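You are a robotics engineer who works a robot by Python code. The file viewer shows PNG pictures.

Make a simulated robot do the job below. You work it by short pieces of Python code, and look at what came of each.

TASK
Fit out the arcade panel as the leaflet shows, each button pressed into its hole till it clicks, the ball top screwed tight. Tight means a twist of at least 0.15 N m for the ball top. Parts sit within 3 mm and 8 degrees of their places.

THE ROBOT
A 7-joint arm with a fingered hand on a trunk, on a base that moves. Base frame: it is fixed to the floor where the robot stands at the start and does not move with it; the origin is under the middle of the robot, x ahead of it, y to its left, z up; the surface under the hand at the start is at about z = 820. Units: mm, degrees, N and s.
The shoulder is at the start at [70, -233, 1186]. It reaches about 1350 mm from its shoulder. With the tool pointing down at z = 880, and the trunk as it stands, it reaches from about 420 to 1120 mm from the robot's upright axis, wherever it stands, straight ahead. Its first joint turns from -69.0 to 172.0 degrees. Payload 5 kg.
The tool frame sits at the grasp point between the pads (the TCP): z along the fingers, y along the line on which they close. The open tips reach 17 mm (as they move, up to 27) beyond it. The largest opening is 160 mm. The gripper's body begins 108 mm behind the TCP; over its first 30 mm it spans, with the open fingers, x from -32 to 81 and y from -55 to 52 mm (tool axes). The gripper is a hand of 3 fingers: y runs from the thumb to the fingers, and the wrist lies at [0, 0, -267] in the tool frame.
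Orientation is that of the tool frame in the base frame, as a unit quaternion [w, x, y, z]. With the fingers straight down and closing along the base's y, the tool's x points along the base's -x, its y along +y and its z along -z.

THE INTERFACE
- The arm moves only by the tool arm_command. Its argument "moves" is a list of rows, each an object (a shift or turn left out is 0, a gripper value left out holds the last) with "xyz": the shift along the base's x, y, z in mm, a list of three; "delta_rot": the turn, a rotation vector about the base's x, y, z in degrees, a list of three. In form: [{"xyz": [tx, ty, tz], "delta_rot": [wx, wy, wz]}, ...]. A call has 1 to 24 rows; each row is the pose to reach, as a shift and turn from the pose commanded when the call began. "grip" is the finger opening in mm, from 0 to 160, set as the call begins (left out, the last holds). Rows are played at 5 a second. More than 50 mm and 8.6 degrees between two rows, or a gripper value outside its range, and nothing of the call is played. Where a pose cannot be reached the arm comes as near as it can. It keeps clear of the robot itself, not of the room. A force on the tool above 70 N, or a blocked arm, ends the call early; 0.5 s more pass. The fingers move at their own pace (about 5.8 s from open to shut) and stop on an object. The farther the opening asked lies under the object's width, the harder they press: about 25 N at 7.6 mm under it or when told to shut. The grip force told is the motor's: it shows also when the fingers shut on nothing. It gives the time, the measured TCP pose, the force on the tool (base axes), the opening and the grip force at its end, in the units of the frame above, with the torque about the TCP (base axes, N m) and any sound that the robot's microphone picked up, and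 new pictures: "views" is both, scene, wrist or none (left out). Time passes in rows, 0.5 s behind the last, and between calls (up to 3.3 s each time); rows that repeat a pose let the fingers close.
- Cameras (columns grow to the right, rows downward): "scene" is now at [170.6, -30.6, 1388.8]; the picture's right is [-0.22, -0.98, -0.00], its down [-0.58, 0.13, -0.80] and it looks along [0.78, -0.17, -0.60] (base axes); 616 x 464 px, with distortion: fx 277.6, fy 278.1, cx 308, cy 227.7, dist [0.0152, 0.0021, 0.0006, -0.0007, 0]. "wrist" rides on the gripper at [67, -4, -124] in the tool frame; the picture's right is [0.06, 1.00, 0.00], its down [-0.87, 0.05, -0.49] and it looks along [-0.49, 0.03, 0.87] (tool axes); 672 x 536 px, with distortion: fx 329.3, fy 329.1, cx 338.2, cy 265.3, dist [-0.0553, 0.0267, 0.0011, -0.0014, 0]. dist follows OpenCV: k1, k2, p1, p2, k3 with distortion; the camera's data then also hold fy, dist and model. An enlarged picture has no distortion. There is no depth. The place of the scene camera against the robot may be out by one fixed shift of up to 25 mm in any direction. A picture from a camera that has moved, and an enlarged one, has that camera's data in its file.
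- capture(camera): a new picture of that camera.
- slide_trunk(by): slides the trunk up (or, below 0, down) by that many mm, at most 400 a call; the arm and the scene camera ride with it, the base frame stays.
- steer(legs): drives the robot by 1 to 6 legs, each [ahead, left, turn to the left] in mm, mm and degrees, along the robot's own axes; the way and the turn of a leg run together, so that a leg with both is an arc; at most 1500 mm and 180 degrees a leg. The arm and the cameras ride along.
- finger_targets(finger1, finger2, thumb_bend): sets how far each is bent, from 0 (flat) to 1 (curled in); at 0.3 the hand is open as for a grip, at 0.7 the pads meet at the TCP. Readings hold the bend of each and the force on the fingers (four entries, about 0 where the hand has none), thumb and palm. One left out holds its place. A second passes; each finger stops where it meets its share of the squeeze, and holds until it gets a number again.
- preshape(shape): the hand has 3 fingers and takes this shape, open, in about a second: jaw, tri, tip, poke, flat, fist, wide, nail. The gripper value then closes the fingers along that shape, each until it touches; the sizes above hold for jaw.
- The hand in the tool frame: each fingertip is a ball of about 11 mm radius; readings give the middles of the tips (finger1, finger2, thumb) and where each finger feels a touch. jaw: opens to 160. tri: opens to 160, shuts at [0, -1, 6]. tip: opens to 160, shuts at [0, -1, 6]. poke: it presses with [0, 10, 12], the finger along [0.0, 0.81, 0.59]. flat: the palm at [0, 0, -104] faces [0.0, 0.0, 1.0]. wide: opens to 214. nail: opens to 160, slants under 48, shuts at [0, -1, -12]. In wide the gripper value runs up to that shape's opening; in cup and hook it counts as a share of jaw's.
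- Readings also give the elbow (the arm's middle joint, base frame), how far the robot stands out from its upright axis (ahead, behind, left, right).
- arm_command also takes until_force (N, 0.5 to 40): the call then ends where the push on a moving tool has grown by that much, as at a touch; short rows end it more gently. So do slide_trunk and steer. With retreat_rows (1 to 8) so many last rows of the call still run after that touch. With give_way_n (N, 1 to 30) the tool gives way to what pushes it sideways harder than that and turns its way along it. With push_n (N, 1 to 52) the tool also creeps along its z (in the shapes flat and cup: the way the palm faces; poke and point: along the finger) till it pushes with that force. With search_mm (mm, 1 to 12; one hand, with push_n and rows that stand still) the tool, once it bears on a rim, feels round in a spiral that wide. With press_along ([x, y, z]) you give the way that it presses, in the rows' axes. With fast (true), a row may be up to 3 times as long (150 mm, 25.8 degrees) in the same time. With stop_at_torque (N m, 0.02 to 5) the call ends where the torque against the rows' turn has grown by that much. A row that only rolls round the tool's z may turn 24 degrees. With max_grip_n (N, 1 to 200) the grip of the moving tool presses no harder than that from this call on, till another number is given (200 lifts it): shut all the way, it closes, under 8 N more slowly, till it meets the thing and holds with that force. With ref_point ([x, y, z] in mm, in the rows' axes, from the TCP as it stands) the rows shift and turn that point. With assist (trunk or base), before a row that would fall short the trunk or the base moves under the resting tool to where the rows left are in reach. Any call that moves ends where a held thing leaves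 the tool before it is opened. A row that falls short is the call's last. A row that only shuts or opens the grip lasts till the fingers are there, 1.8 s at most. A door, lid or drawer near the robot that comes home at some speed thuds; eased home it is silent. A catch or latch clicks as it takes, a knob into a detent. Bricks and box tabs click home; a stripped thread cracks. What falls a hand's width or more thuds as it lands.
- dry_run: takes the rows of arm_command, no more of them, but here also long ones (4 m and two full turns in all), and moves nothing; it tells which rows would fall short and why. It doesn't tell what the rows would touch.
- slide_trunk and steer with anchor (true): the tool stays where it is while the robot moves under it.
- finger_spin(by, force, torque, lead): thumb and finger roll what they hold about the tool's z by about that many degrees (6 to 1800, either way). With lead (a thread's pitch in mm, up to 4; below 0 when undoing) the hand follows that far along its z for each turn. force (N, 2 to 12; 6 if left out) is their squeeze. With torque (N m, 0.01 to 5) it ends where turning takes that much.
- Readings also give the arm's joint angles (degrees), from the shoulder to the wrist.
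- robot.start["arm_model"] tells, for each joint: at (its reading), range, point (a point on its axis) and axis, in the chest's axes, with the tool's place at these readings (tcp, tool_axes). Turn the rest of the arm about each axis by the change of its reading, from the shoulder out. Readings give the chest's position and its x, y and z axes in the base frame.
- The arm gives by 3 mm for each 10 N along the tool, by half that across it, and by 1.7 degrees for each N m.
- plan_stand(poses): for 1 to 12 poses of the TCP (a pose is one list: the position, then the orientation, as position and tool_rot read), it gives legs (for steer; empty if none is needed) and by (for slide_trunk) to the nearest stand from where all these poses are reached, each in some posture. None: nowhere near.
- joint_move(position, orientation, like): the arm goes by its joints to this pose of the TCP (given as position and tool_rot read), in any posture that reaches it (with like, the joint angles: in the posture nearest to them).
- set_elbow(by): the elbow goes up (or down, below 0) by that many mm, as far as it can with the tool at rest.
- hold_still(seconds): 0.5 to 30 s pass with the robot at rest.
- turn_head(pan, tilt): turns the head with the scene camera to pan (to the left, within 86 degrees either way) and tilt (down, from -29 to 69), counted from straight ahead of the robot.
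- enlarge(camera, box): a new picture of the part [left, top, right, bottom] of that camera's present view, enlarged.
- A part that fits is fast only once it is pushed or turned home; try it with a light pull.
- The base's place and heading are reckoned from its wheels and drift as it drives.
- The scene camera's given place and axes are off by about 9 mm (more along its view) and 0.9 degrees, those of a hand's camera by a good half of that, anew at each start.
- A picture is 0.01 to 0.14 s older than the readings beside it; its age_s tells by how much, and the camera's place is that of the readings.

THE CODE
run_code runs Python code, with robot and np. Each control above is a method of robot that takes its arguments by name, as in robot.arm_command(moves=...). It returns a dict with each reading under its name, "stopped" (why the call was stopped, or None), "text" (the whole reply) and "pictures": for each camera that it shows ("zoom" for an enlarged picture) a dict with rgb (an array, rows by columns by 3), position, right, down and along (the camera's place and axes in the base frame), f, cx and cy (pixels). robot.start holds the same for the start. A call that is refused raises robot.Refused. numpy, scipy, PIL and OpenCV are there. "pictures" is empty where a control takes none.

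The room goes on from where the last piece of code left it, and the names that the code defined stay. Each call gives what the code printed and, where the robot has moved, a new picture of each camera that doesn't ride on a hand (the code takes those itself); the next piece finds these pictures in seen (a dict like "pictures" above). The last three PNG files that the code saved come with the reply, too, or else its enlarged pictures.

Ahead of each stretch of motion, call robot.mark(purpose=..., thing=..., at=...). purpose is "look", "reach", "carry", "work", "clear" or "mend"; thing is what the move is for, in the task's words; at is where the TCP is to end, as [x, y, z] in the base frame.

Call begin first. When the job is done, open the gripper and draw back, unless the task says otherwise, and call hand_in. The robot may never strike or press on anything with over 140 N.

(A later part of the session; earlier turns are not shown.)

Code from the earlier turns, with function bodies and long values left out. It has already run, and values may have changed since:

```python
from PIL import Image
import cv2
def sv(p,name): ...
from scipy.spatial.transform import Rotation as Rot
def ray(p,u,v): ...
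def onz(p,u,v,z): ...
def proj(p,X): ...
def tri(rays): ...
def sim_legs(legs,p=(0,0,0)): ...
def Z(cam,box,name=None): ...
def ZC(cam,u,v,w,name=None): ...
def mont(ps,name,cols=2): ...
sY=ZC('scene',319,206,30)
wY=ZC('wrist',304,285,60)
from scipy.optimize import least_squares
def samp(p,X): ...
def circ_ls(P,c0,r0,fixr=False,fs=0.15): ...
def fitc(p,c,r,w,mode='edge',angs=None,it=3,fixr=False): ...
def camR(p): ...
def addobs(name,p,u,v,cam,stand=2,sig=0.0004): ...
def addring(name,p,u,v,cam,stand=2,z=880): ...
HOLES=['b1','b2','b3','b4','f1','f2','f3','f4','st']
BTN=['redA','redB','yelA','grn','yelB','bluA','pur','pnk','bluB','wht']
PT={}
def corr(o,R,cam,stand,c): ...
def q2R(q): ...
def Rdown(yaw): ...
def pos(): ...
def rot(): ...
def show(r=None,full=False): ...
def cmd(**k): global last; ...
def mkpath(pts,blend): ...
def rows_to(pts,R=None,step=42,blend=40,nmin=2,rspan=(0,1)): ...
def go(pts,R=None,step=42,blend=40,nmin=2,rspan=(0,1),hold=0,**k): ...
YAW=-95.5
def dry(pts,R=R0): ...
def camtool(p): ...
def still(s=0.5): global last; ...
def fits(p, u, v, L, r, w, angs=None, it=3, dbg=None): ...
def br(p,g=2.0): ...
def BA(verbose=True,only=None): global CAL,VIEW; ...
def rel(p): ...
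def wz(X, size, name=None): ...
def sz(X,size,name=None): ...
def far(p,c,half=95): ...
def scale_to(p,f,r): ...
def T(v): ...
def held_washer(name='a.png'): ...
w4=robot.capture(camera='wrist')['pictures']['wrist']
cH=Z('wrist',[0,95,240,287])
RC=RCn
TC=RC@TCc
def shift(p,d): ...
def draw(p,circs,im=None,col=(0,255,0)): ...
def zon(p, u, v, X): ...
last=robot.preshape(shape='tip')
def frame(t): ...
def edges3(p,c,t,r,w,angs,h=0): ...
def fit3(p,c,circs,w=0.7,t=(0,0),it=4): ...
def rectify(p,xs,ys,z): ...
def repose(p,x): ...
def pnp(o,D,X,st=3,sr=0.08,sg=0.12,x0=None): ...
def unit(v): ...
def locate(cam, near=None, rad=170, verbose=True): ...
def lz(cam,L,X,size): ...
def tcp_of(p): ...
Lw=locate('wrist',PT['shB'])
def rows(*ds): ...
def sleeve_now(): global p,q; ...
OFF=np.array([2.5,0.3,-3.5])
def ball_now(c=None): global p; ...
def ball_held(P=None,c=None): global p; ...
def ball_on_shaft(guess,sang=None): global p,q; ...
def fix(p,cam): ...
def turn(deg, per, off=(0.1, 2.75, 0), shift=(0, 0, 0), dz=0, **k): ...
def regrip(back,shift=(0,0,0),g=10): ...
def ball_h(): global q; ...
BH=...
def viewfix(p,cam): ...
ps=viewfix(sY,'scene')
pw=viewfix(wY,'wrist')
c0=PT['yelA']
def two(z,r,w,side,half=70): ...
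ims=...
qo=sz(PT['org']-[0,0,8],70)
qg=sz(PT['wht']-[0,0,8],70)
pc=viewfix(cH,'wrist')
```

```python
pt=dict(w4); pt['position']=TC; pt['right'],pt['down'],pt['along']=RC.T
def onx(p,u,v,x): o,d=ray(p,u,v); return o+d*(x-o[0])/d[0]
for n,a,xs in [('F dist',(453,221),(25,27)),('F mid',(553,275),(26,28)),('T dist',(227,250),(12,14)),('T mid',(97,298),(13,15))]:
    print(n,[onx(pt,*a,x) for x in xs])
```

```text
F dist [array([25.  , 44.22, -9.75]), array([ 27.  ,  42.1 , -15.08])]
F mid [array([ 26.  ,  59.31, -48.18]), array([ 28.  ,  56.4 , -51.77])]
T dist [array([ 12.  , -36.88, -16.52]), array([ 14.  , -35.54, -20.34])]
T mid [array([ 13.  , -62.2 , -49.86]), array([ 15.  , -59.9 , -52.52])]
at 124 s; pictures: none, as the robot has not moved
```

```python
def handpts(g):
    yf=(g+22)/2-.6; yt=-(g+22)/2-.6; S=[]
    for sx in (15,-15):
        for a in (0,.33,.66,1): S.append((sx,yf+20*a,6.3-16*a,10.5+a*1.5))
        for dx in (-4,4): S+= [(sx+dx,yf-.5,17.8,1),(sx+dx,yf+7,14.5,1)]
    for a in (0,.5,1): S.append((0,yt-10*a,4.8-22*a,11.5+a*2))
    for dx in (-4,4): S+= [(dx,yt-7,15,1),(dx,yt-11,10,1)]
    return np.array(S)
def clear_btn(P,r,c,small=False):
    # distance of spheres to a button whose rim middle is at c
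    rho=np.hypot(P[:,0]-c[0],P[:,1]-c[1]); z=P[:,2]-c[2]; k=3 if small else 0
    d=[np.where((rho<R)&(z<h),np.maximum(rho-R,z-h),np.hypot(np.maximum(rho-R,0),np.maximum(z-h,0))) for R,h in ((16.7-k,1.8),(12.3-k,7.3))]
    return (np.min(d,0)-r).min()
GP=np.array([0,2.7,5.3])
def tray_clear(n,yaw,left,g=42):
    S=handpts(g-(7 if n=='org' else 0)); P=Rdown(YAW+yaw).apply(S[:,:3]-GP)+np.r_[PT[n][:2],850.6]
    return min(clear_btn(P,S[:,3],np.r_[PT[m][:2],850.6],m=='org') for m in left if m!=n)
def min_h(h,yaw,filled):
    S=np.vstack([handpts(g) for g in (25,31,37)]); P0=Rdown(YAW+yaw).apply(S[:,:3]-GP)+np.r_[PT[h][:2],0]
    for z in np.arange(14.5,25,.25):
        P=P0+[0,0,z]
        if all(clear_btn(P,S[:,3],np.r_[PT[m][:2],1.7],m=='st')>1 for m in filled): return z
    return 25
ys=np.arange(-90,181,15); print('   ',ys)
for order in (['b1','b2','b3','b4','f1','f2','f3','f4','st'],['b1','f1','b2','f2','b3','f3','b4','f4','st'],['f1','f2','f3','f4','b1','b2','b3','b4','st'],['f1','b1','f2','b2','f3','b3','f4','b4','st']):
    for i,h in enumerate(order): print(h,np.array([min_h(h,y,order[:i]) for y in ys]).round().astype(int))
    print()
left=BTN+['org']
for n in left: print(n.ljust(5),np.array([tray_clear(n,y,left) for y in ys]).round().astype(int))
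```

```text
[-90 -75 -60 -45 -30 -15   0  15  30  45  60  75  90 105 120 135 150 165
 180]
b1 [14 14 14 14 14 14 14 14 14 14 14 14 14 14 14 14 14 14 14]
b2 [14 14 14 14 23 24 22 20 20 24 24 19 14 14 14 14 14 14 21]
b3 [14 14 19 24 24 24 20 24 24 24 19 14 14 14 14 14 18 21 21]
b4 [14 16 24 24 24 20 21 24 24 23 14 14 14 14 14 14 21 21 21]
f1 [20 23 24 20 14 14 14 14 14 14 21 21 21 21 14 14 14 14 14]
f2 [20 24 24 20 23 24 24 20 20 24 24 21 21 21 21 21 21 20 21]
f3 [20 23 24 24 24 24 20 24 24 24 21 21 21 21 16 20 18 21 21]
f4 [20 23 24 24 24 20 21 24 24 23 21 21 21 21 14 14 21 21 21]
st [14 14 14 14 14 14 14 14 14 14 14 14 14 14 14 14 14 14 14]

b1 [14 14 14 14 14 14 14 14 14 14 14 14 14 14 14 14 14 14 14]
f1 [20 23 24 20 14 14 14 14 14 14 21 21 21 21 14 14 14 14 14]
b2 [14 14 14 14 23 24 22 20 20 24 24 19 14 14 14 14 14 14 21]
f2 [20 24 24 20 23 24 24 20 20 24 24 21 21 21 21 21 21 20 21]
b3 [14 14 19 24 24 24 20 24 24 24 19 14 14 14 14 14 18 21 21]
f3 [20 23 24 24 24 24 20 24 24 24 21 21 21 21 16 20 18 21 21]
b4 [14 16 24 24 24 20 21 24 24 23 14 14 14 14 14 14 21 21 21]
f4 [20 23 24 24 24 20 21 24 24 23 21 21 21 21 14 14 21 21 21]
st [14 14 14 14 14 14 14 14 14 14 14 14 14 14 14 14 14 14 14]

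f1 [14 14 14 14 14 14 14 14 14 14 14 14 14 14 14 14 14 14 14]
f2 [14 14 14 14 23 24 22 20 20 24 24 19 14 14 14 14 14 14 21]
f3 [14 14 19 24 24 24 20 24 24 24 19 14 14 14 14 14 18 21 21]
f4 [14 16 24 24 24 20 21 24 24 23 14 14 14 14 14 14 21 21 21]
b1 [21 21 21 21 21 20 14 14 20 24 23 20 20 24 24 20 20 22 24]
b2 [21 21 16 20 23 24 22 20 20 24 24 20 20 23 24 20 15 15 21]
b3 [21 21 19 24 24 24 20 24 24 24 23 20 20 23 24 20 18 21 21]
b4 [21 21 24 24 24 20 21 24 24 24 23 20 20 23 24 20 21 21 21]
st [14 14 14 14 14 14 14 14 14 14 14 14 14 14 14 14 14 14 14]

f1 [14 14 14 14 14 14 14 14 14 14 14 14 14 14 14 14 14 14 14]
b1 [21 21 14 14 14 14 14 14 20 24 23 20 20 23 24 20 14 14 14]
f2 [19 24 21 20 23 24 24 20 20 24 24 19 14 14 21 21 21 20 21]
b2 [21 21 14 14 23 24 22 20 20 24 24 20 20 23 24 20 14 14 21]
f3 [15 16 19 24 24 24 20 24 24 24 19 14 14 14 16 20 18 21 21]
b3 [21 21 19 24 24 24 20 24 24 24 23 20 20 23 24 20 18 21 21]
f4 [14 16 24 24 24 20 21 24 24 23 14 14 14 14 14 14 21 21 21]
b4 [21 21 24 24 24 20 21 24 24 24 23 20 20 23 24 20 21 21 21]
st [14 14 14 14 14 14 14 14 14 14 14 14 14 14 14 14 14 14 14]

redA  [ 21  17   8  -1  -8 -10  -6   2  11  20  20  14  11   3  -6  -9  -9  -6
  -9]
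redB  [ 11   3  -6  -9 -10  -9  -9  -9  -3   5   8   6   7  -1  -8  -9  -8 -10
  -9]
yelA  [ 7 14 13  9  3  1  5 12 22 16 12 13 19 14  5 -2 -3  0 -3]
grn   [-1  3  5 -2 -3  0 -3  0  8 14  7  5  8 15 19  9  3  1  4]
yelB  [ -9  -9  -8  -9  -8  -9 -10  -7   1   2  -5  -8  -6   2   3  -6 -10  -9
  -6]
bluA  [-6  2  4  6 13  7  0 -1 -3 -8 -9 -4 -9 -9 -3 -1  1  8 11]
pur   [-4 -7 -8 -2  6  3  4  4  3  8  7 -1 -6 -5  3 11  4  0  3]
pnk   [ 0 -3  0  4 -4 -9 -9 -4 -9 -9 -4  3 -1 -1  0 -2  4  1 -7]
bluB  [ 2  5 12 22 25 17 15 19 14  5 -2 -3  0 -3  0  8 17 25 25]
wht   [-1 -1  0 -2  4  0  3  0  1  8 18 18  9  4  4  8 17  9  5]
org   [ -5  -5   0  -7  -9  -9  -7 -10  -9  -4  -6  -9  -4  -7  -8  -4  -6  -9
  -9]
at 124 s; pictures: none, as the robot has not moved
```

```python
import itertools
ys=np.arange(-65,171,5); H8=HOLES[:8]
MH={(h,m):np.array([min_h(h,y,[m]) for y in ys]) if np.linalg.norm(PT[h]-PT[m])<75 else np.full(len(ys),14.5) for h in H8 for m in H8 if m!=h}
from functools import lru_cache
def hy(h,F):
    v=np.max([MH[h,m] for m in F]+[np.full(len(ys),14.5)],0); c=(v-14.5)**2+np.abs(ys-30)/40; i=c.argmin(); return c[i],ys[i],v[i]
@lru_cache(None)
def best(F):
    if len(F)==8: return 0,()
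    out=[]
    for h in H8:
        if h in F: continue
        c,y,v=hy(h,F); c2,s=best(frozenset(F|{h})); out.append((c+c2,((h,int(y),float(v)),)+s))
    return min(out)
sol=best(frozenset()); print(sol)
F=[]
for h,y,v in sol[1]:
    vv=np.max([MH[h,m] for m in F]+[np.full(len(ys),14.5)],0); print(h,ys[vv<=v+.5]); F.append(h)
```

```text
(np.float64(2.25), (('b4', 30, 14.5), ('b3', 30, 14.5), ('b2', 40, 14.5), ('b1', 55, 14.5), ('f4', 30, 14.5), ('f3', 30, 14.5), ('f2', 40, 14.5), ('f1', -15, 14.5)))
b4 [-65 -60 -55 -50 -45 -40 -35 -30 -25 -20 -15 -10  -5   0   5  10  15  20
  25  30  35  40  45  50  55  60  65  70  75  80  85  90  95 100 105 110
 115 120 125 130 135 140 145 150 155 160 165 170]
b3 [-65 -60 -55 -50 -45  30  35  40  45  50  55  60  65  70  75  80  85  90
  95 100]
b2 [-65 -60 -55 -50 -45 -40 -35  40  45  50  55  60  65  70  75  80  85  90
  95 100 105 110]
b1 [-65 -60 -55 -50 -45 -40 -35 -30 -25 -20 -15  55  60  65  70  75  80  85
  90  95 100 105 110 115 120 125 130 135]
f4 [-30 -25 -20 -15 -10  -5   0   5  10  15  20  25  30  35  40  45 115 120
 125 130 135 140 145 150 155 160 165 170]
f3 [30 35 40 45]
f2 [40 45]
f1 [-30 -25 -20 -15 115 120 125 130 135]
at 124 s; pictures: none, as the robot has not moved
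```

```python
PLAN=[('wht','b4',50,45),('bluB','b3',35,40),('yelA','b2',45,50),('redB','b1',62,62),('yelB','f4',38,38),('redA','f3',38,38),('grn','f2',42,42),('bluA','f1',-10,-22),('org','st',0,0)]
left=BTN+['org']
for n,h,y1,y2 in PLAN:
    print(n,round(tray_clear(n,y1,left),1),{y:round(float(tray_clear(n,y,left)),1) for y in range(-60,91,15)} if n in('yelB','org') else ''); left.remove(n)
robot.mark(purpose='clear',thing='ball top',at=[1292,21,985])
cmd(moves=rows([0,0,0]),grip=42); show()
def reach(n,yaw,zc,name):
    R=Rdown(YAW+yaw); g=np.r_[PT[n][:2],850.6]+OFF-R.apply(GP)
    robot.mark(purpose='reach',thing=name,at=[float(a) for a in g]); p0=pos()
    go([[p0[0],p0[1],zc],[g[0],g[1],zc-15],g+[0,0,7]],R,step=45,blend=[((zc-p0[2])*.65,80),(120,min(60,zc-15-g[2]-32))],rspan=(0.06,0.85),grip=35 if n=='org' else 42); show()
reach('wht',50,1005,'white button')
c=rot().apply(GP+[0,0,7]); p=wz(c-[0,0,5],62); q=sz(PT['wht'],130); mont([p,q],'a.png')
```

```text
wht 11.3 
bluB 11.2 
yelA 15.6 
redB 14.6 
yelB 5.3 {-60: -3.4, -45: 5.3, -30: -0.7, -15: -7.8, 0: -9.6, 15: -4.6, 30: 3.8, 45: 2.2, 60: -4.9, 75: -8.3, 90: -5.7}
redA 51.5 
grn 19.6 
bluA 25.1 
org -7.3 {-60: 1.8, -45: 9.2, -30: 7.3, -15: -0.7, 0: -7.3, 15: -10.0, 30: -7.2, 45: -0.6, 60: -5.9, 75: -8.6, 90: -3.9}
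t: 124.9 | position: [1291.7, 20.6, 931.5] | tool_rot: [-0.003, 0.791, 0.611, 0.001] | force: [-0.3, 0.2, 0.8] | mean force: [0.42, 1.86, 0.73] | moment: [0.02, 0.0, 0.0] | finger_gap: 42.0 | grasp_force: 0.0 | bend: [0.59, 0.6, 0.6] | finger forces: [0.0, 0.1, 0.1, 0.1, 0.1, 0.0] | fingertips: [[14.9, 32.2, 5.7], [-15.2, 31.0, 5.9], [0.3, -32.8, 4.7]] | joint angles: [118.1, -0.1, -107.9, 106.0, -65.2, 22.3, 115.6] | joints allow a turn about the tool's z of: [60.0, -250.0]
t: 130.2 | position: [634.0, -156.9, 857.4] | tool_rot: [0.001, 0.386, 0.923, 0.0] | force: [0.5, -0.1, 0.3] | moment: [-0.01, 0.02, 0.03] | finger_gap: 42.0 | grasp_force: 0.0 | bend: [0.59, 0.6, 0.6] | finger forces: [0.1, 0.0, 0.0, 0.0, 0.0, 0.0] | fingertips: [[14.9, 32.2, 5.7], [-15.2, 31.0, 5.9], [0.3, -32.8, 4.7]] | joint angles: [115.8, 44.4, -129.3, 89.2, -69.4, 18.2, -8.3] | joints allow a turn about the tool's z of: [180.0, -170.0]
at 130 s; pictures: scene, a.png
```

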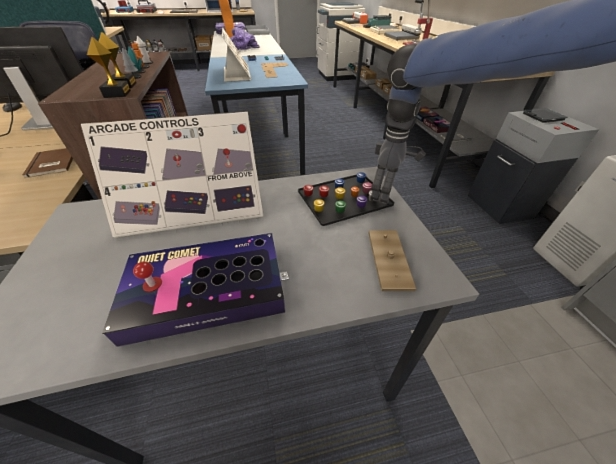

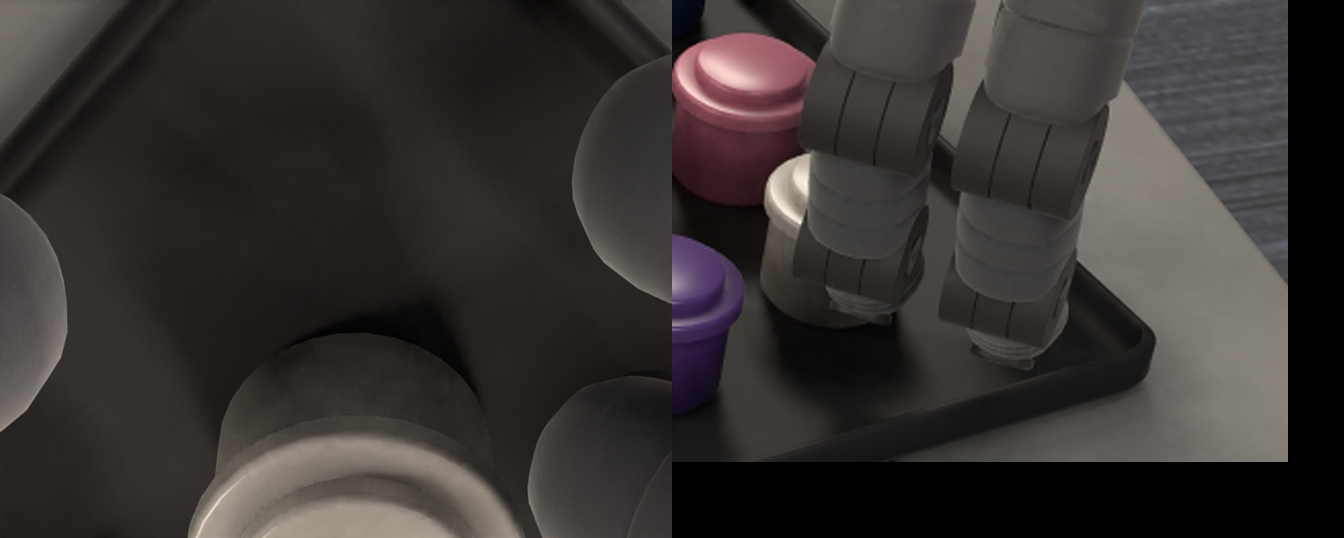

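```python
w=robot.capture(camera='wrist')['pictures']['wrist']; pw=fix(w,'wrist')
qq=fix(Z('scene',[295,160,399,238]),'scene')
C_=[(np.r_[PT[n][:2],851],16.6) for n in BTN+['org']]
mont([draw(pw,C_),draw(qq,C_)],'a.png')
sav=last; last=dict(position=[1291.7,20.6,931.5],tool_rot=[-0.003,0.791,0.611,0.001])
R=Rdown(YAW+50); g=np.r_[PT['wht'][:2],850.6]+OFF-R.apply(GP); p0=pos(); zc=1005
rw=rows_to([[p0[0],p0[1],zc],[g[0],g[1],zc-15],g+[0,0,7]],R,step=45,blend=[((zc-p0[2])*.65,80),(120,min(60,zc-15-g[2]-32))],rspan=(0.06,0.85))
for r_ in rw[-9:]: print(np.array(r_['xyz'])+p0-g,np.array(r_['delta_rot']))
last=sav; print(len(rw),g)
```

```text
[175.64  47.59 141.61] [-0.19 -0.22 44.89]
[134.32  36.39 140.67] [-0.21 -0.24 48.75]
[ 93.02  25.2  139.  ] [-0.22 -0.25 52.61]
[ 52.28  14.16 132.23] [-0.24 -0.27 56.47]
[ 15.44   4.18 113.69] [-0.25 -0.29 59.13]
[ 0.    0.   75.52] [-0.25 -0.29 59.13]
[ 0.   0.  38.4] [-0.25 -0.29 59.13]
[ 0.    0.   15.56] [-0.25 -0.29 59.13]
[0. 0. 7.] [-0.25 -0.29 59.13]
22 [ 635.47 -157.2   852.4 ]
at 130 s; pictures: a.png
```

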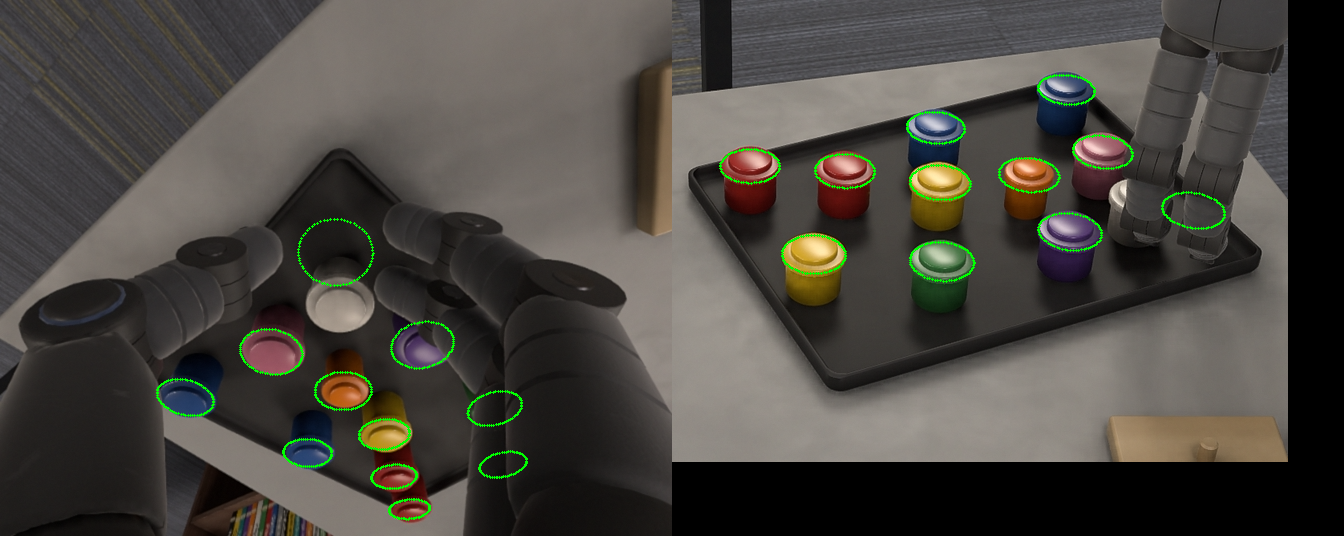

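```python
c=onz(pw,340,303,851); print(c)
crel=c-tcp_of(pw); p=wz(crel-[0,0,6],55)
f=fitc(p,crel+[0,0,1.3],16.6,1.5,angs=far(p,crel,100),it=4); print(f); Cn=scale_to(p,f,16.65); print(Cn+tcp_of(pw))
PT['wht']=np.r_[(f[0]+tcp_of(pw))[:2],851.16]
left=BTN+['org']
print({y:round(float(tray_clear('wht',y,left,40)),1) for y in range(-60,181,5)})
Image.fromarray(br(p,1.7)).save('a.png')
```

```text
[ 656.53 -172.12  851.  ]
(array([ 24.46, -15.78,  -7.75]), np.float64(16.54323090898308), 0.02554207155568733, 1.0)
[ 657.65 -173.06  851.47]
{-60: -11.6, -55: -10.5, -50: -8.9, -45: -8.5, -40: -6.8, -35: -4.0, -30: -1.8, -25: -4.7, -20: -7.1, -15: -8.4, -10: -9.2, -5: -9.2, 0: -9.2, 5: -9.2, 10: -9.2, 15: -8.7, 20: -5.9, 25: -7.2, 30: -9.2, 35: -9.2, 40: -9.2, 45: -9.2, 50: -9.2, 55: -8.8, 60: -8.1, 65: -6.2, 70: -5.5, 75: -8.0, 80: -10.2, 85: -12.0, 90: -12.8, 95: -12.8, 100: -12.8, 105: -11.6, 110: -9.7, 115: -7.3, 120: -4.7, 125: -1.9, 130: 1.0, 135: 2.8, 140: 2.0, 145: 1.6, 150: 1.9, 155: 2.7, 160: 4.1, 165: 3.4, 170: 0.5, 175: -2.3, 180: -4.8}
at 130 s; pictures: a.png
```

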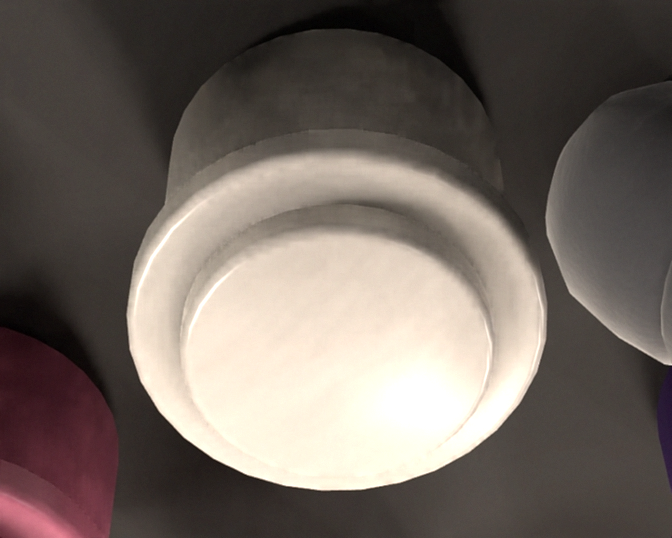

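```python
R1=16.62
Cn=scale_to(p,f,R1)-[0,0,1.0]
def calib(p,Cn,r,h,half,w=1.0):
    for k in range(4):
        D=edges3(p,Cn,(0,0),r,w,far(p,Cn,half)+180,h); o=p['position']
        fn=lambda x:np.linalg.norm((o+D*((Cn[2]+x[1]-o[2])/D[:,2])[:,None]-Cn)[:,:2],axis=1)-x[0]
        s=least_squares(fn,[r,h],loss='soft_l1',f_scale=.05); r,h=s.x; w=max(.4,w*.7)
    return r,h,np.median(np.abs(s.fun))
E2=calib(p,Cn,16.65,-1.7,65,.6); E3=calib(p,Cn,14.6,-22,78,1.5); print(E2,E3)
MODEL={'big':[(R1,1.0),E2[:2],E3[:2]]}; MODEL['small']=[(r-3,h) for r,h in MODEL['big']]
def fitbtn(p,c,kind='big',w=1.5,t=(0,0),held=False,tilt=True):
    M=MODEL[kind]; x=np.r_[c,t]; o=np.array(p['position'])
    a0=far(p,c,0.1)[0]+.1
    ang=[a0+(np.r_[-70:35:2] if held else np.r_[-95:96:3]),a0+180+(np.r_[-30:60:2] if held else np.r_[-60:61:3]),a0+180+(np.r_[-40:70:2] if held else np.r_[-75:76:3])]
    for k in range(6):
        E=[(edges3(p,x[:3],x[3:],r,w if i!=1 else min(w,.4),an,h),r,h) for i,((r,h),an) in enumerate(zip(M,ang)) if i!=1 or k>2]
        def f(x):
            n=frame(x[3:])[2]; res=[]
            for D,r,h in E:
                cc=x[:3]+n*h; P=o+D*(((cc-o)@n)/(D@n))[:,None]; res.append(np.linalg.norm(P-cc,axis=1)-r)
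            return np.concatenate(res+[(x[3:]-t)*(.3 if tilt else 1e4),(x[2:3]-c[2])*.01])
        s=least_squares(f,x,loss='soft_l1',f_scale=.07); s=least_squares(f,s.x,loss='cauchy',f_scale=.07); x=s.x; w=max(w*.65,.4)
    return x[:3],x[3:],float(np.median(np.abs(s.fun)))
def drawbtn(p,c,t,kind='big',g=1.5):
    im=br(p,g).copy(); e1,e2,n=frame(t); A=np.radians(np.arange(0,360,5))[:,None]
    for r,h in MODEL[kind]:
        for u in proj(p,c+n*h+r*(np.cos(A)*e1+np.sin(A)*e2)): cv2.circle(im,(int(round(u[0])),int(round(u[1]))),1,(0,255,255),-1)
    return im
for hd in (False,True):
    c,t,e=fitbtn(p,Cn+[.7,-.5,.5],held=hd); print(c-Cn,np.degrees(t),e)
R=Rdown(YAW+160); p0=pos(); g=p0+Cn-R.apply(GP)
robot.mark(purpose='mend',thing='white button',at=[float(a) for a in g])
go([p0+[0,0,30]],step=14)
rw=rows_to([g+[0,0,33]],R); print(len(rw),robot.dry_run(moves=rw)['text'])
cmd(moves=rw,grip=38); show()
def see_btn(dz,kind='big',w=4):
    global p
    c=rot().apply(GP)-[0,0,dz]; p=wz(c-[0,0,6],62)
    c,t,e=fitbtn(p,c,kind,w,tilt=False); print('button in tool',T(c),round(e,3)); return c,drawbtn(p,c,t,kind),e
c,im,e=see_btn(33); Image.fromarray(im).save('a.png')
```

```text
(np.float64(16.767427323177316), np.float64(-2.152418471245151), np.float64(0.04001274154428636)) (np.float64(14.695514148681825), np.float64(-22.279483292478233), np.float64(0.024155617289481235))
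[ 0.02  0.02 -0.  ] [0.11 0.12] 0.02085292096769109
[ 0.03  0.03 -0.01] [0.12 0.15] 0.020252399961114165
17 every row is in reach
fingertips at the last pose, as now bent (base frame): [[625.0, -174.0, 881.0], [639.0, -148.0, 881.0], [690.0, -189.0, 882.0]]
t: 135.2 | position: [660.0, -174.2, 885.8] | tool_rot: [0.002, -0.533, 0.846, 0.001] | force: [0.1, 0.1, -0.3] | moment: [0.0, 0.02, 0.02] | finger_gap: 37.5 | grasp_force: 0.1 | bend: [0.61, 0.6, 0.6] | finger forces: [0.0, 0.1, 0.1, 0.1, 0.0, 0.1] | fingertips: [[15.5, 28.9, 5.9], [-15.6, 30.0, 6.0], [0.2, -31.4, 5.4]] | joint angles: [118.3, 40.6, -131.0, 87.8, -69.2, 21.7, -116.3] | joints allow a turn about the tool's z of: [290.0, -60.0]
button in tool [-0.04  1.83 38.87] 0.023
at 135 s; pictures: scene, a.png
```

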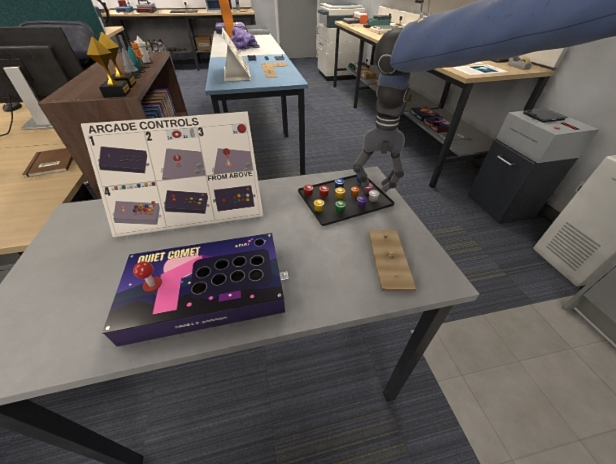

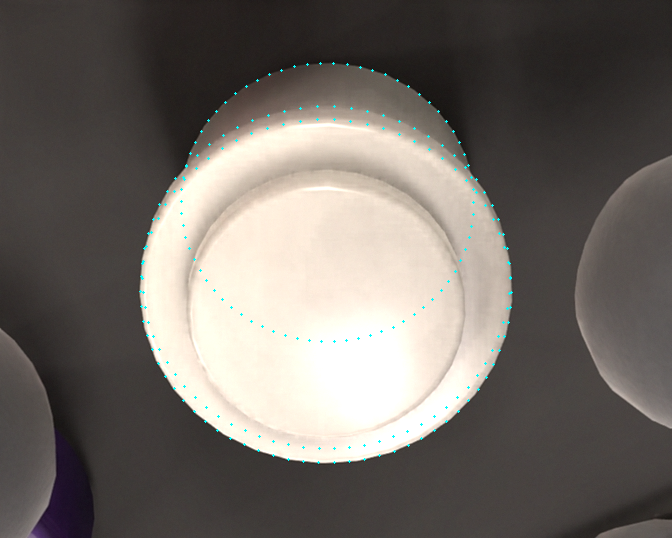

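```python
GP=np.array([0.1,2.7,5.5])
def grasp(c,kind='big',force=6):
    global p
    d=c-rot().apply(GP)
    cmd(moves=rows(*[d*[min(1,2*u),min(1,2*u),u] for u in (.15,.45,.75,.93,1)])); show()
    c1,im1,e=see_btn(0,kind,2.5)
    if np.linalg.norm(T(c1)-GP)>2.2 or e>.06: Image.fromarray(im1).save('a.png'); print('not centred'); return None
    cmd(moves=rows([0,0,0],[0,0,0]),grip=0,max_grip_n=force); show()
    if last['grasp_force']<force*.6: still(); show()
    p=wz(c1-[0,0,6],62); c2,t,e=fitbtn(p,c1,kind,2,held=True); print('held',T(c2),np.degrees(t),round(e,3))
    mont([im1,drawbtn(p,c2,t,kind)],'a.png'); return T(c2),t
held=grasp(c)
```

```text
t: 136.6 | position: [662.0, -174.5, 852.4] | tool_rot: [0.003, -0.533, 0.846, 0.001] | force: [-0.3, -0.3, 0.0] | moment: [0.02, -0.01, -0.01] | finger_gap: 37.5 | grasp_force: 0.0 | bend: [0.61, 0.6, 0.6] | finger forces: [0.0, 0.1, 0.1, 0.0, 0.0, 0.1] | fingertips: [[15.5, 28.9, 5.9], [-15.6, 30.0, 6.0], [0.2, -31.4, 5.4]] | joint angles: [113.9, 41.8, -127.4, 87.5, -70.0, 18.3, -116.6] | joints allow a turn about the tool's z of: [290.0, -60.0]
button in tool [0.69 2.9  4.54] 0.021
t: 137.9 | position: [662.3, -174.5, 852.6] | tool_rot: [0.003, -0.533, 0.846, 0.001] | force: [0.1, -0.2, 0.0] | mean force: [-0.02, 0.0, 0.28] | moment: [-0.06, 0.03, -0.02] | finger_gap: 24.3 | grasp_force: 6.5 | bend: [0.64, 0.64, 0.64] | finger forces: [3.2, 2.2, 0.0, 0.1, 5.3, 0.0] | fingertips: [[15.0, 23.0, 7.6], [-14.7, 22.9, 6.4], [0.0, -23.4, 5.9]] | touch: [[11.1, 15.9, 6.4], [-8.8, 16.4, 5.5], [1.5, -13.0, 5.4]] | joint angles: [113.9, 41.8, -127.4, 87.5, -69.9, 18.3, -116.6] | joints allow a turn about the tool's z of: [290.0, -60.0]
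held [0.64 3.27 4.56] [-1.19 -0.02] 0.02
at 138 s; pictures: scene, a.png
```

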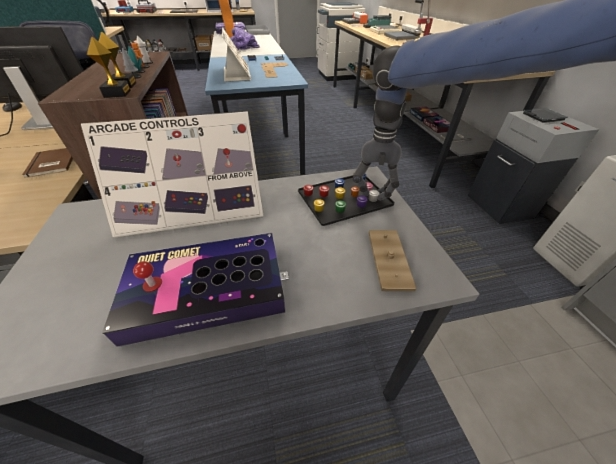

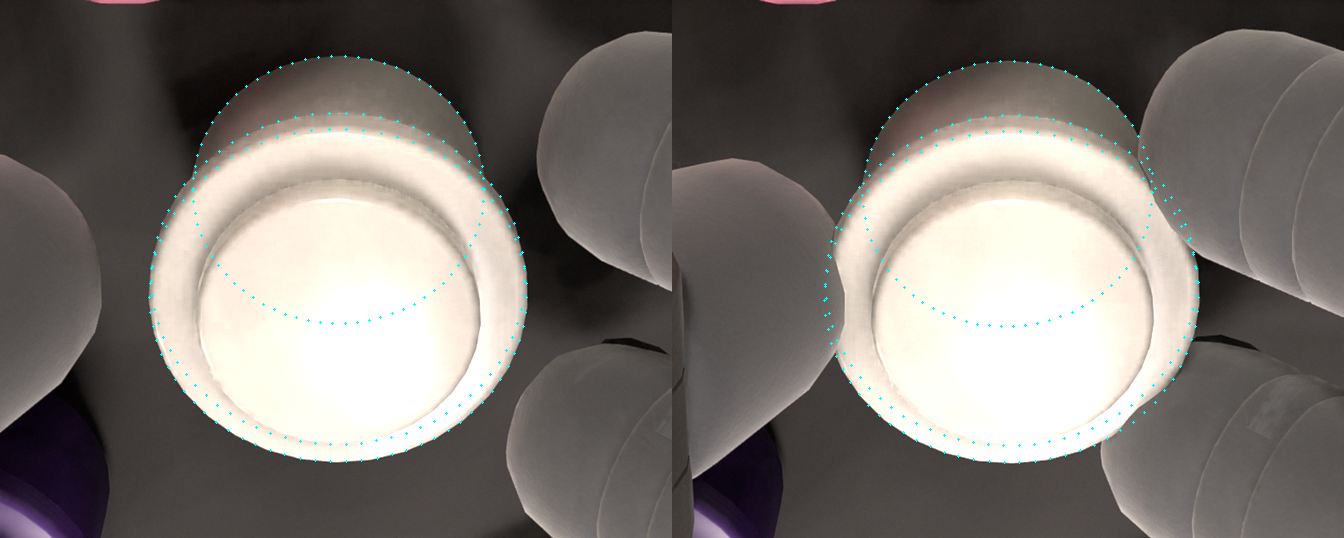

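```python
def rows_to(pts,R=None,step=42,blend=40,nmin=2,rspan=(0,1)):
    p0=pos(); P=mkpath([p0]+list(pts),blend)
    s=np.r_[0,np.cumsum(np.linalg.norm(np.diff(P,axis=0),axis=1))]; L=s[-1]
    rv=np.zeros(3) if R is None else np.degrees((R*rot().inv()).as_rotvec())
    up,dn=(4,5.5) if L>200 else (3,3)
    for n in range(nmin,25):
        k=np.arange(n); v=np.minimum(1,np.minimum((k+0.8)/up,(n-k-0.4)/dn)); u=np.cumsum(v)/v.sum()
        ur=np.clip((u-rspan[0])/(rspan[1]-rspan[0]),0,1)
        if v.max()/v.sum()*L<=step and np.diff(np.r_[0,ur]).max()*np.linalg.norm(rv)<=8: break
    return [dict(xyz=[float(np.interp(a*L,s,P[:,i])-p0[i]) for i in range(3)],delta_rot=[float(x) for x in rv*b]) for a,b in zip(u,ur)]
def carry(h,yaw,held,name,hov=40):
    global HC,HN
    HC=held[0]; HN=T(frame(held[1])[2])
    R=Rdown(YAW+yaw); n=R.apply(HN); R=Rot.from_rotvec(np.cross(n,[0,0,1]))*R
    g=PT[h]+OFF+[-1,0,hov]-R.apply(HC); p0=pos()
    robot.mark(purpose='carry',thing=name,at=[float(a) for a in g-[0,0,hov-16]])
    go([[p0[0],p0[1],965],[g[0],g[1],965],g],R,step=40,blend=[(75,90),(90,32)],rspan=(0.08,0.9)); show()
def over_hole(h,kind='big',w=1.5):
    global p,HC,HN
    Lw=locate('wrist',PT[h],95)
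    if Lw is None: Lw=locate('wrist',PT[h],200)
    tcp=tcp_of(Lw(robot.capture(camera='wrist')['pictures']['wrist'])); c=tcp+rot().apply(HC); n=rot().apply(HN)
    p=lz('wrist',Lw,c-[0,0,12],75); c,t,e=fitbtn(p,c,kind,w,t=n[:2]/n[2],held=True); n=frame(t)[2]
    HC=T(c-tcp); HN=T(n); b=c-n*23.2-PT[h]
    print('rim',c-PT[h],'bottom',b,'tilt',np.degrees(t),'fit',round(e,3),'tool',HC,'off',pos()-tcp)
    return b,c-PT[h],draw(p,[(PT[h],12.6 if h=='st' else 15.6)],drawbtn(p,c,t,kind,1.3))
carry('b4',80,held,'white button')
b,rim,im=over_hole('b4'); q=sz(PT['b4']+[0,0,20],130); mont([im,q],'a.png')
```

```text
t: 142.0 | position: [1066.8, 18.8, 925.7] | tool_rot: [-0.001, 0.133, 0.991, 0.011] | force: [-1.2, 0.9, -0.1] | moment: [0.02, 0.02, 0.04] | finger_gap: 24.0 | grasp_force: 6.0 | bend: [0.64, 0.64, 0.64] | finger forces: [3.2, 2.3, 0.0, 0.0, 5.3, 0.0] | fingertips: [[15.0, 23.0, 7.6], [-15.2, 22.4, 6.4], [0.0, -23.4, 5.9]] | touch: [[11.3, 15.7, 7.0], [-8.2, 15.9, 5.5], [0.7, -14.8, 4.8]] | joint angles: [118.1, 22.1, -111.8, 119.3, -68.3, 18.5, 15.3] | joints allow a turn about the tool's z of: [160.0, -190.0]
locate failed wrist ['b2']
loc wrist [0.96 1.06 0.39 0.06 0.16 0.04] n 10 med 0.14 max 0.62
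rim [-2.74  0.81 42.37] bottom [-2.53  0.78 19.17] tilt [-0.51  0.07] fit 0.021 tool [0.71 3.26 4.52] off [ 1.69 -0.22 -2.89]
at 142 s; pictures: scene, a.png
```

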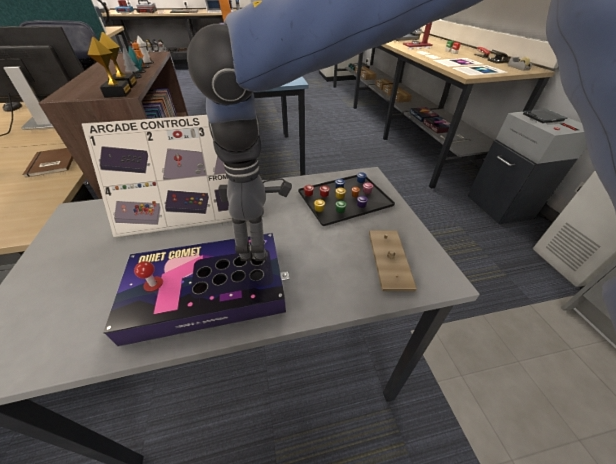

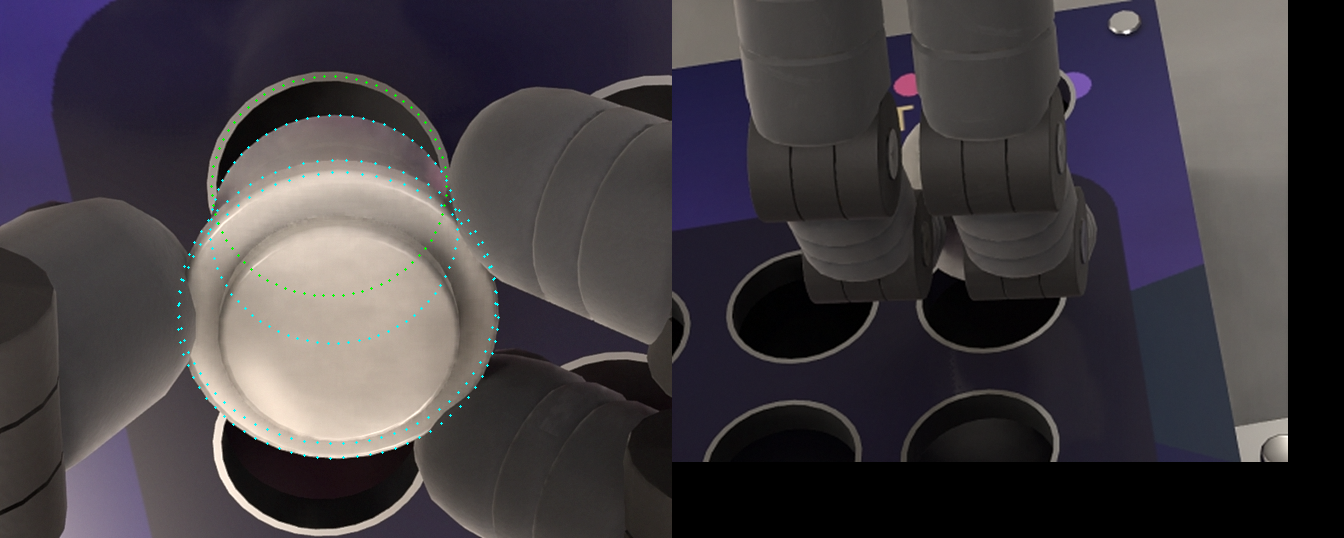

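```python
def over_hole(h,kind='big',w=1.5):
    global p,HC,HN,Lw
    Lw=locate('wrist',PT[h],210) or (lambda p:fix(p,'wrist'))
    tcp=tcp_of(Lw(robot.capture(camera='wrist')['pictures']['wrist'])); c=tcp+rot().apply(HC); n=rot().apply(HN)
    p=lz('wrist',Lw,c-[0,0,12],70); c,t,e=fitbtn(p,c,kind,w,t=n[:2]/n[2],held=True); n=frame(t)[2]
    r0=13.21 if h=='st' else 16.21; an=far(p,PT[h],0.1)[0]+180+np.r_[-45:70:2]
    f=fitc(p,PT[h],r0-.65,1.5,'ridge',angs=an,fixr=True,it=1) if (c-PT[h])[2]>33 else (PT[h],)
    f=fitc(p,f[0],r0,.6,angs=an,fixr=True,it=1); Hc=f[0]
    HC=T(c-tcp); HN=T(n); b=c-n*23.2-Hc
    print('rim',c-Hc,'bottom',b,'tilt',np.degrees(t),'fit',round(e,3),'tool',HC,'off',pos()-tcp,'ring',Hc-PT[h],round(f[2],3))
    return b,c-Hc,draw(p,[(Hc,r0)],drawbtn(p,c,t,kind,1.3))
def to_mouth(b):
    d=-b+[0,0,2.5]
    cmd(moves=rows(*[d*[min(1,1.7*u),min(1,1.7*u),u] for u in (.25,.6,.88,1)])); show()
to_mouth(b)
b,rim,im=over_hole('b4'); q=sz(PT['b4']+[0,0,20],130); mont([im,q],'a.png')
```

```text
t: 143.2 | position: [1071.4, 18.2, 906.4] | tool_rot: [-0.001, 0.133, 0.991, 0.011] | force: [0.5, 0.0, 0.5] | moment: [0.02, 0.01, 0.0] | finger_gap: 23.4 | grasp_force: 6.3 | bend: [0.64, 0.64, 0.64] | finger forces: [3.2, 2.1, 0.1, 0.0, 5.1, 0.0] | fingertips: [[15.0, 23.0, 7.6], [-15.2, 22.4, 6.4], [0.0, -23.4, 5.9]] | touch: [[11.3, 16.3, 5.7], [-8.2, 16.8, 5.8], [1.4, -13.6, 4.5]] | joint angles: [116.5, 21.5, -112.3, 119.0, -67.8, 16.8, 15.5] | joints allow a turn about the tool's z of: [160.0, -190.0]
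loc wrist [1.22 0.54 1.58 0.09 0.1  0.05] n 13 med 0.10 max 0.49
rim [ 0.09 -0.36 24.9 ] bottom [ 1.02 -0.15  1.72] tilt [-2.28 -0.52] fit 0.024 tool [1.65 2.85 3.66] off [ 2.49  0.14 -3.86] ring [-0.05  0.05  0.  ] 0.021
at 143 s; pictures: scene, a.png
```

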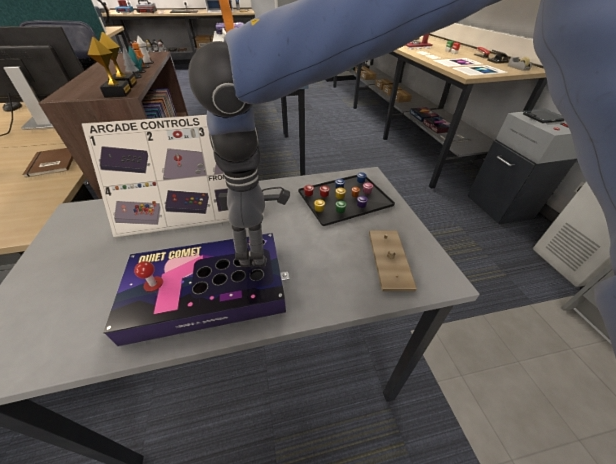

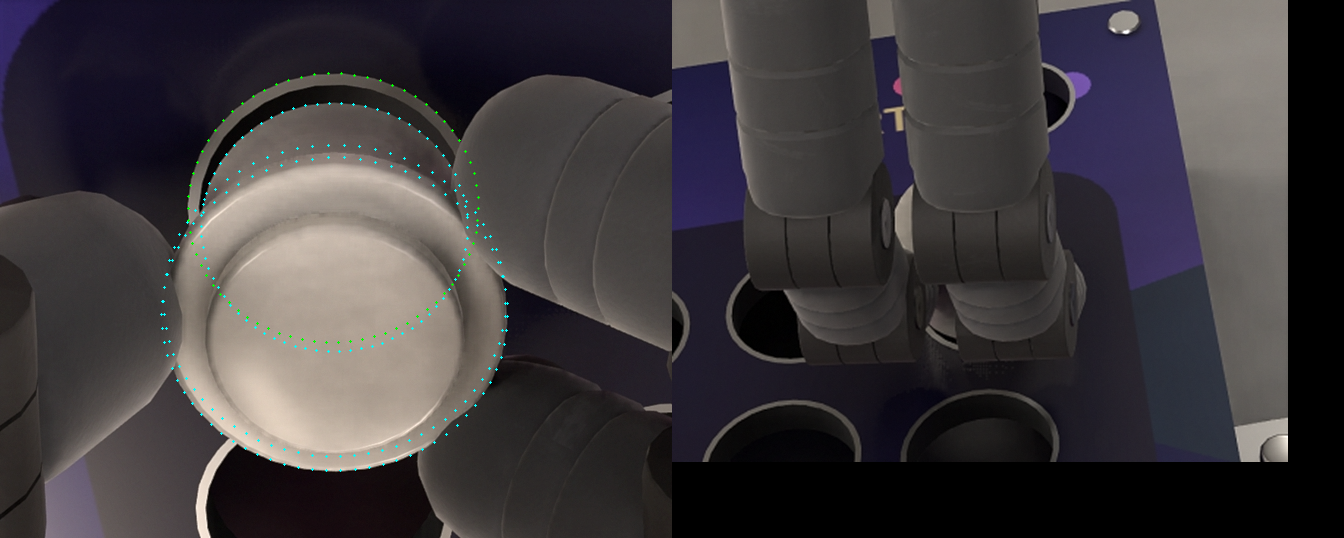

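```python
tcp=tcp_of(p); c=tcp+rot().apply([0.71,3.26,4.52]); t=np.radians([-.51,.07])
im0=drawbtn(p,c,t,'big',1.3)
for w_ in (.5,.9):
    c2,t2,e=fitbtn(p,c,'big',w_,t=t,held=True); print(T(c2-tcp),np.degrees(t2),e,c2-frame(t2)[2]*23.2-PT['b4'])
mont([im0,br(p,1.3)],'a.png')
```

```text
[2.66 2.81 2.59] [-4.2  -0.09] 0.026233130294988527 [ 0.76 -0.08  2.84]
[2.6  2.82 2.65] [-4.08 -0.1 ] 0.02623106292222932 [ 0.77 -0.08  2.77]
at 143 s; pictures: a.png
```

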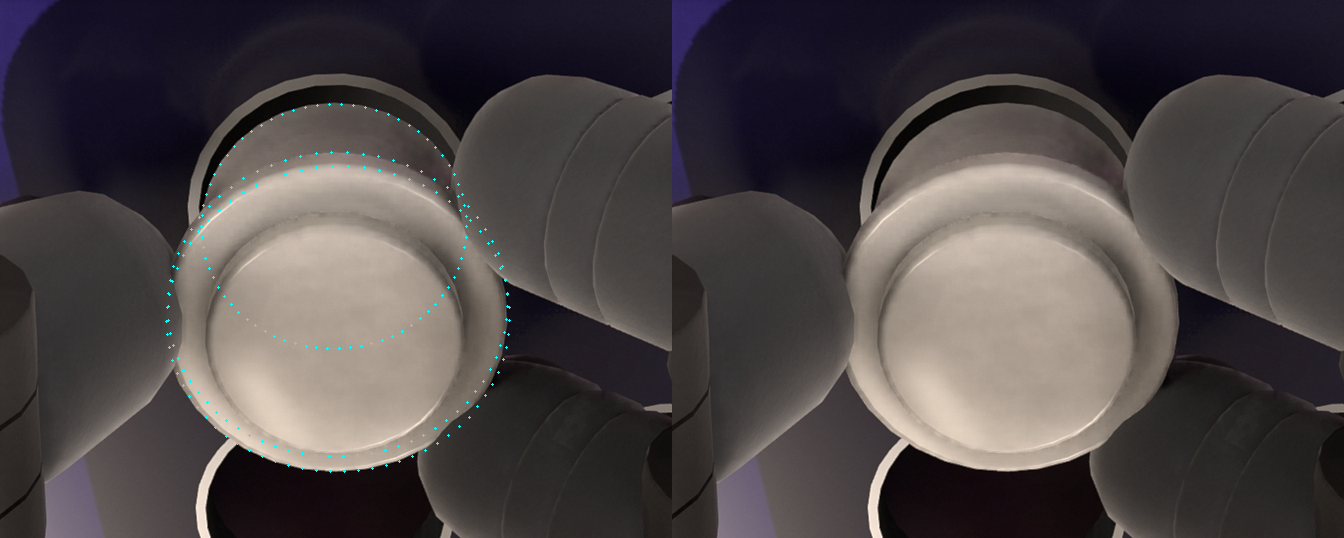

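```python
HC=np.array([0.71,3.26,4.52]); HN=T(frame(t)[2])
def at_mouth(h,kind='big'):
    global p,Lw
    Lw=locate('wrist',PT[h],210) or (lambda p:fix(p,'wrist'))
    p0=Lw(robot.capture(camera='wrist')['pictures']['wrist']); tcp=tcp_of(p0)
    c=p0['position']+camR(p0)@HCc; n=camR(p0)@HNc
    p=lz('wrist',Lw,c-[0,0,12],70)
    r0=13.21 if h=='st' else 16.21; an=far(p,PT[h],0.1)[0]+180+np.r_[-45:70:2]
    f=fitc(p,PT[h],r0,.7,angs=an,fixr=True,it=1); Hc=f[0]; b=c-n*23.2-Hc
    print('rim',c-Hc,'bottom',b,'ring',Hc-PT[h],round(f[2],3))
    return b,c-Hc,draw(p,[(Hc,r0)],drawbtn(p,c,n[:2]/n[2],kind,1.3))
b=c-frame(t)[2]*23.2-PT['b4']; rim=c-PT['b4']; print(b,rim)
def insert(b,rim):
    D=rim[2]-(18.8-HC[2]+1.2); s=-b*[1,1,0]
    cmd(moves=rows(*[s-[0,0,z] for z in (1.2,2.6,4.2,6.2,(6.2+D)/2+.3,D)]),until_force=3); show()
insert(b,rim)
c=rot().apply(HC); p=wz(c-[0,0,10],70); q=sz(PT['b4']+[0,0,20],130); mont([br(p,1.3),q['rgb']],'a.png')
```

```text
[ 1.27 -0.17  0.84] [ 1.06 -0.15 24.04]
t: 144.6 | position: [1069.2, 17.6, 900.0] | tool_rot: [-0.001, 0.133, 0.991, 0.011] | force: [1.5, 0.8, -0.1] | moment: [-0.01, 0.0, 0.01] | finger_gap: 23.1 | grasp_force: 5.6 | bend: [0.64, 0.64, 0.64] | finger forces: [3.6, 2.6, 0.1, 0.1, 5.0, 0.1] | fingertips: [[14.9, 22.6, 6.7], [-15.2, 22.4, 6.4], [0.0, -23.4, 5.9]] | touch: [[10.2, 16.4, 6.2], [-9.0, 15.7, 6.1], [1.2, -14.2, 5.3]] | joint angles: [116.4, 21.5, -113.1, 119.1, -67.1, 16.3, 15.4] | joints allow a turn about the tool's z of: [160.0, -190.0]
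at 145 s; pictures: scene, a.png
```

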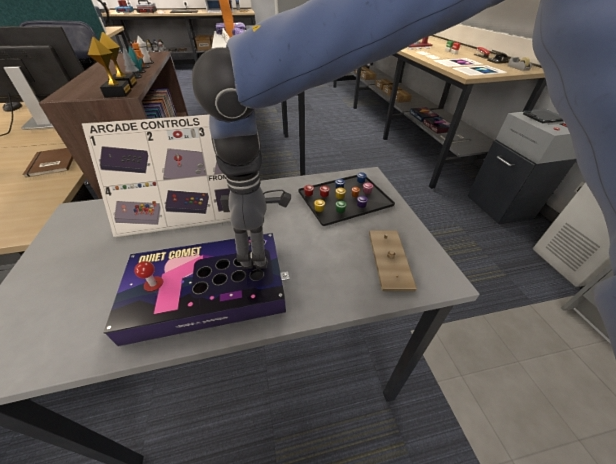

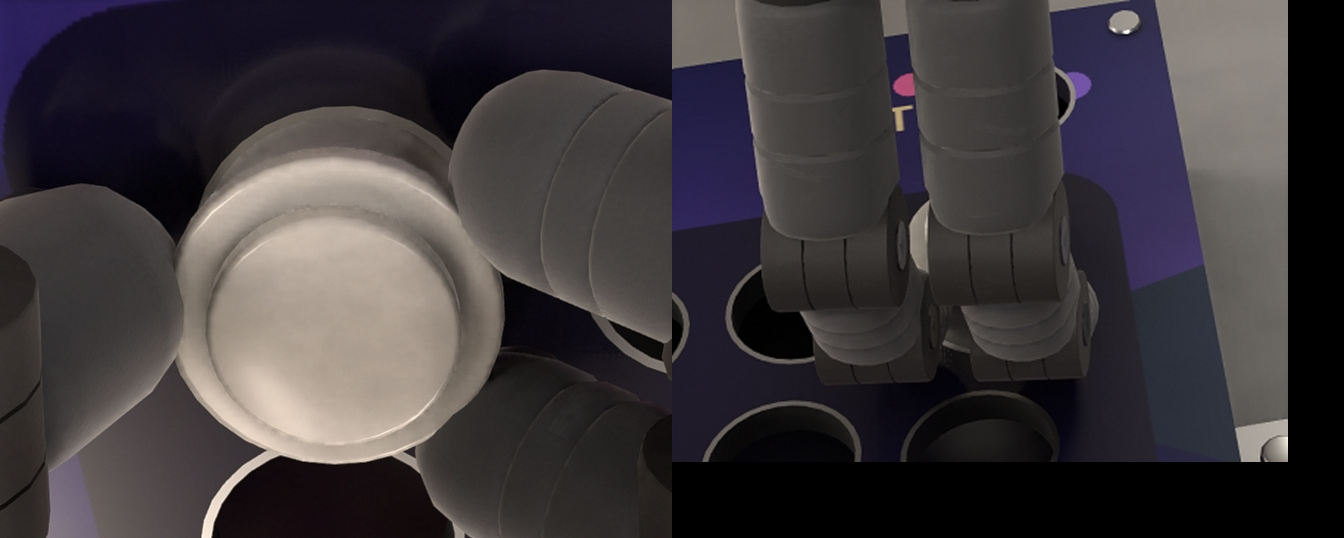

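```python
cmd(moves=rows([0,0,0]),grip=35); show()
def sunk(h,kind='big'):
    global p,Lw
    Lw=locate('wrist',PT[h],210) or (lambda p:fix(p,'wrist'))
    p=lz('wrist',Lw,PT[h]+[0,0,5],70); tcp=tcp_of(p); r1=MODEL[kind][0][0]
    sc=[]
    for z in np.arange(1,22,.25):
        A=np.radians(far(p,PT[h],.1)[0]+np.r_[-50:25:3]); U=np.stack([np.cos(A),np.sin(A),0*A],1); c=PT[h]+[0,0,z+1]
        sc.append((np.median(samp(p,c+U*(r1-.5)).max(1)-samp(p,c+U*(r1+.5)).max(1)),z))
    z=max(sc)[1]; print('rim height',z,'tcp',tcp-PT[h])
    return z,tcp-PT[h],draw(p,[(PT[h]+[0,0,z+1],r1),(PT[h]+[0,0,z-2.15],r1+.15)],br(p,1.3).copy())
z,tc,im=sunk('b4'); q=sz(PT['b4']+[0,0,20],130); mont([im,q['rgb']],'a.png')
```

```text
t: 145.6 | position: [1068.9, 17.1, 897.1] | tool_rot: [-0.001, 0.133, 0.991, 0.011] | force: [-0.2, 0.0, 0.9] | mean force: [0.24, 0.39, 0.08] | moment: [0.03, 0.01, -0.03] | finger_gap: 32.6 | grasp_force: 0.0 | bend: [0.61, 0.62, 0.62] | finger forces: [0.0, 0.0, 0.1, 0.0, 0.0, 0.0] | fingertips: [[15.1, 27.8, 6.6], [-15.0, 27.2, 6.6], [0.0, -29.2, 4.9]] | joint angles: [116.3, 21.5, -113.1, 119.0, -67.1, 16.2, 15.4] | joints allow a turn about the tool's z of: [160.0, -190.0]
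loc wrist [0.52 0.75 0.17 0.13 0.1  0.01] n 11 med 0.08 max 0.51
rim height 3.5 tcp [-0.9  -4.4  20.05]
at 146 s; pictures: scene, a.png
```

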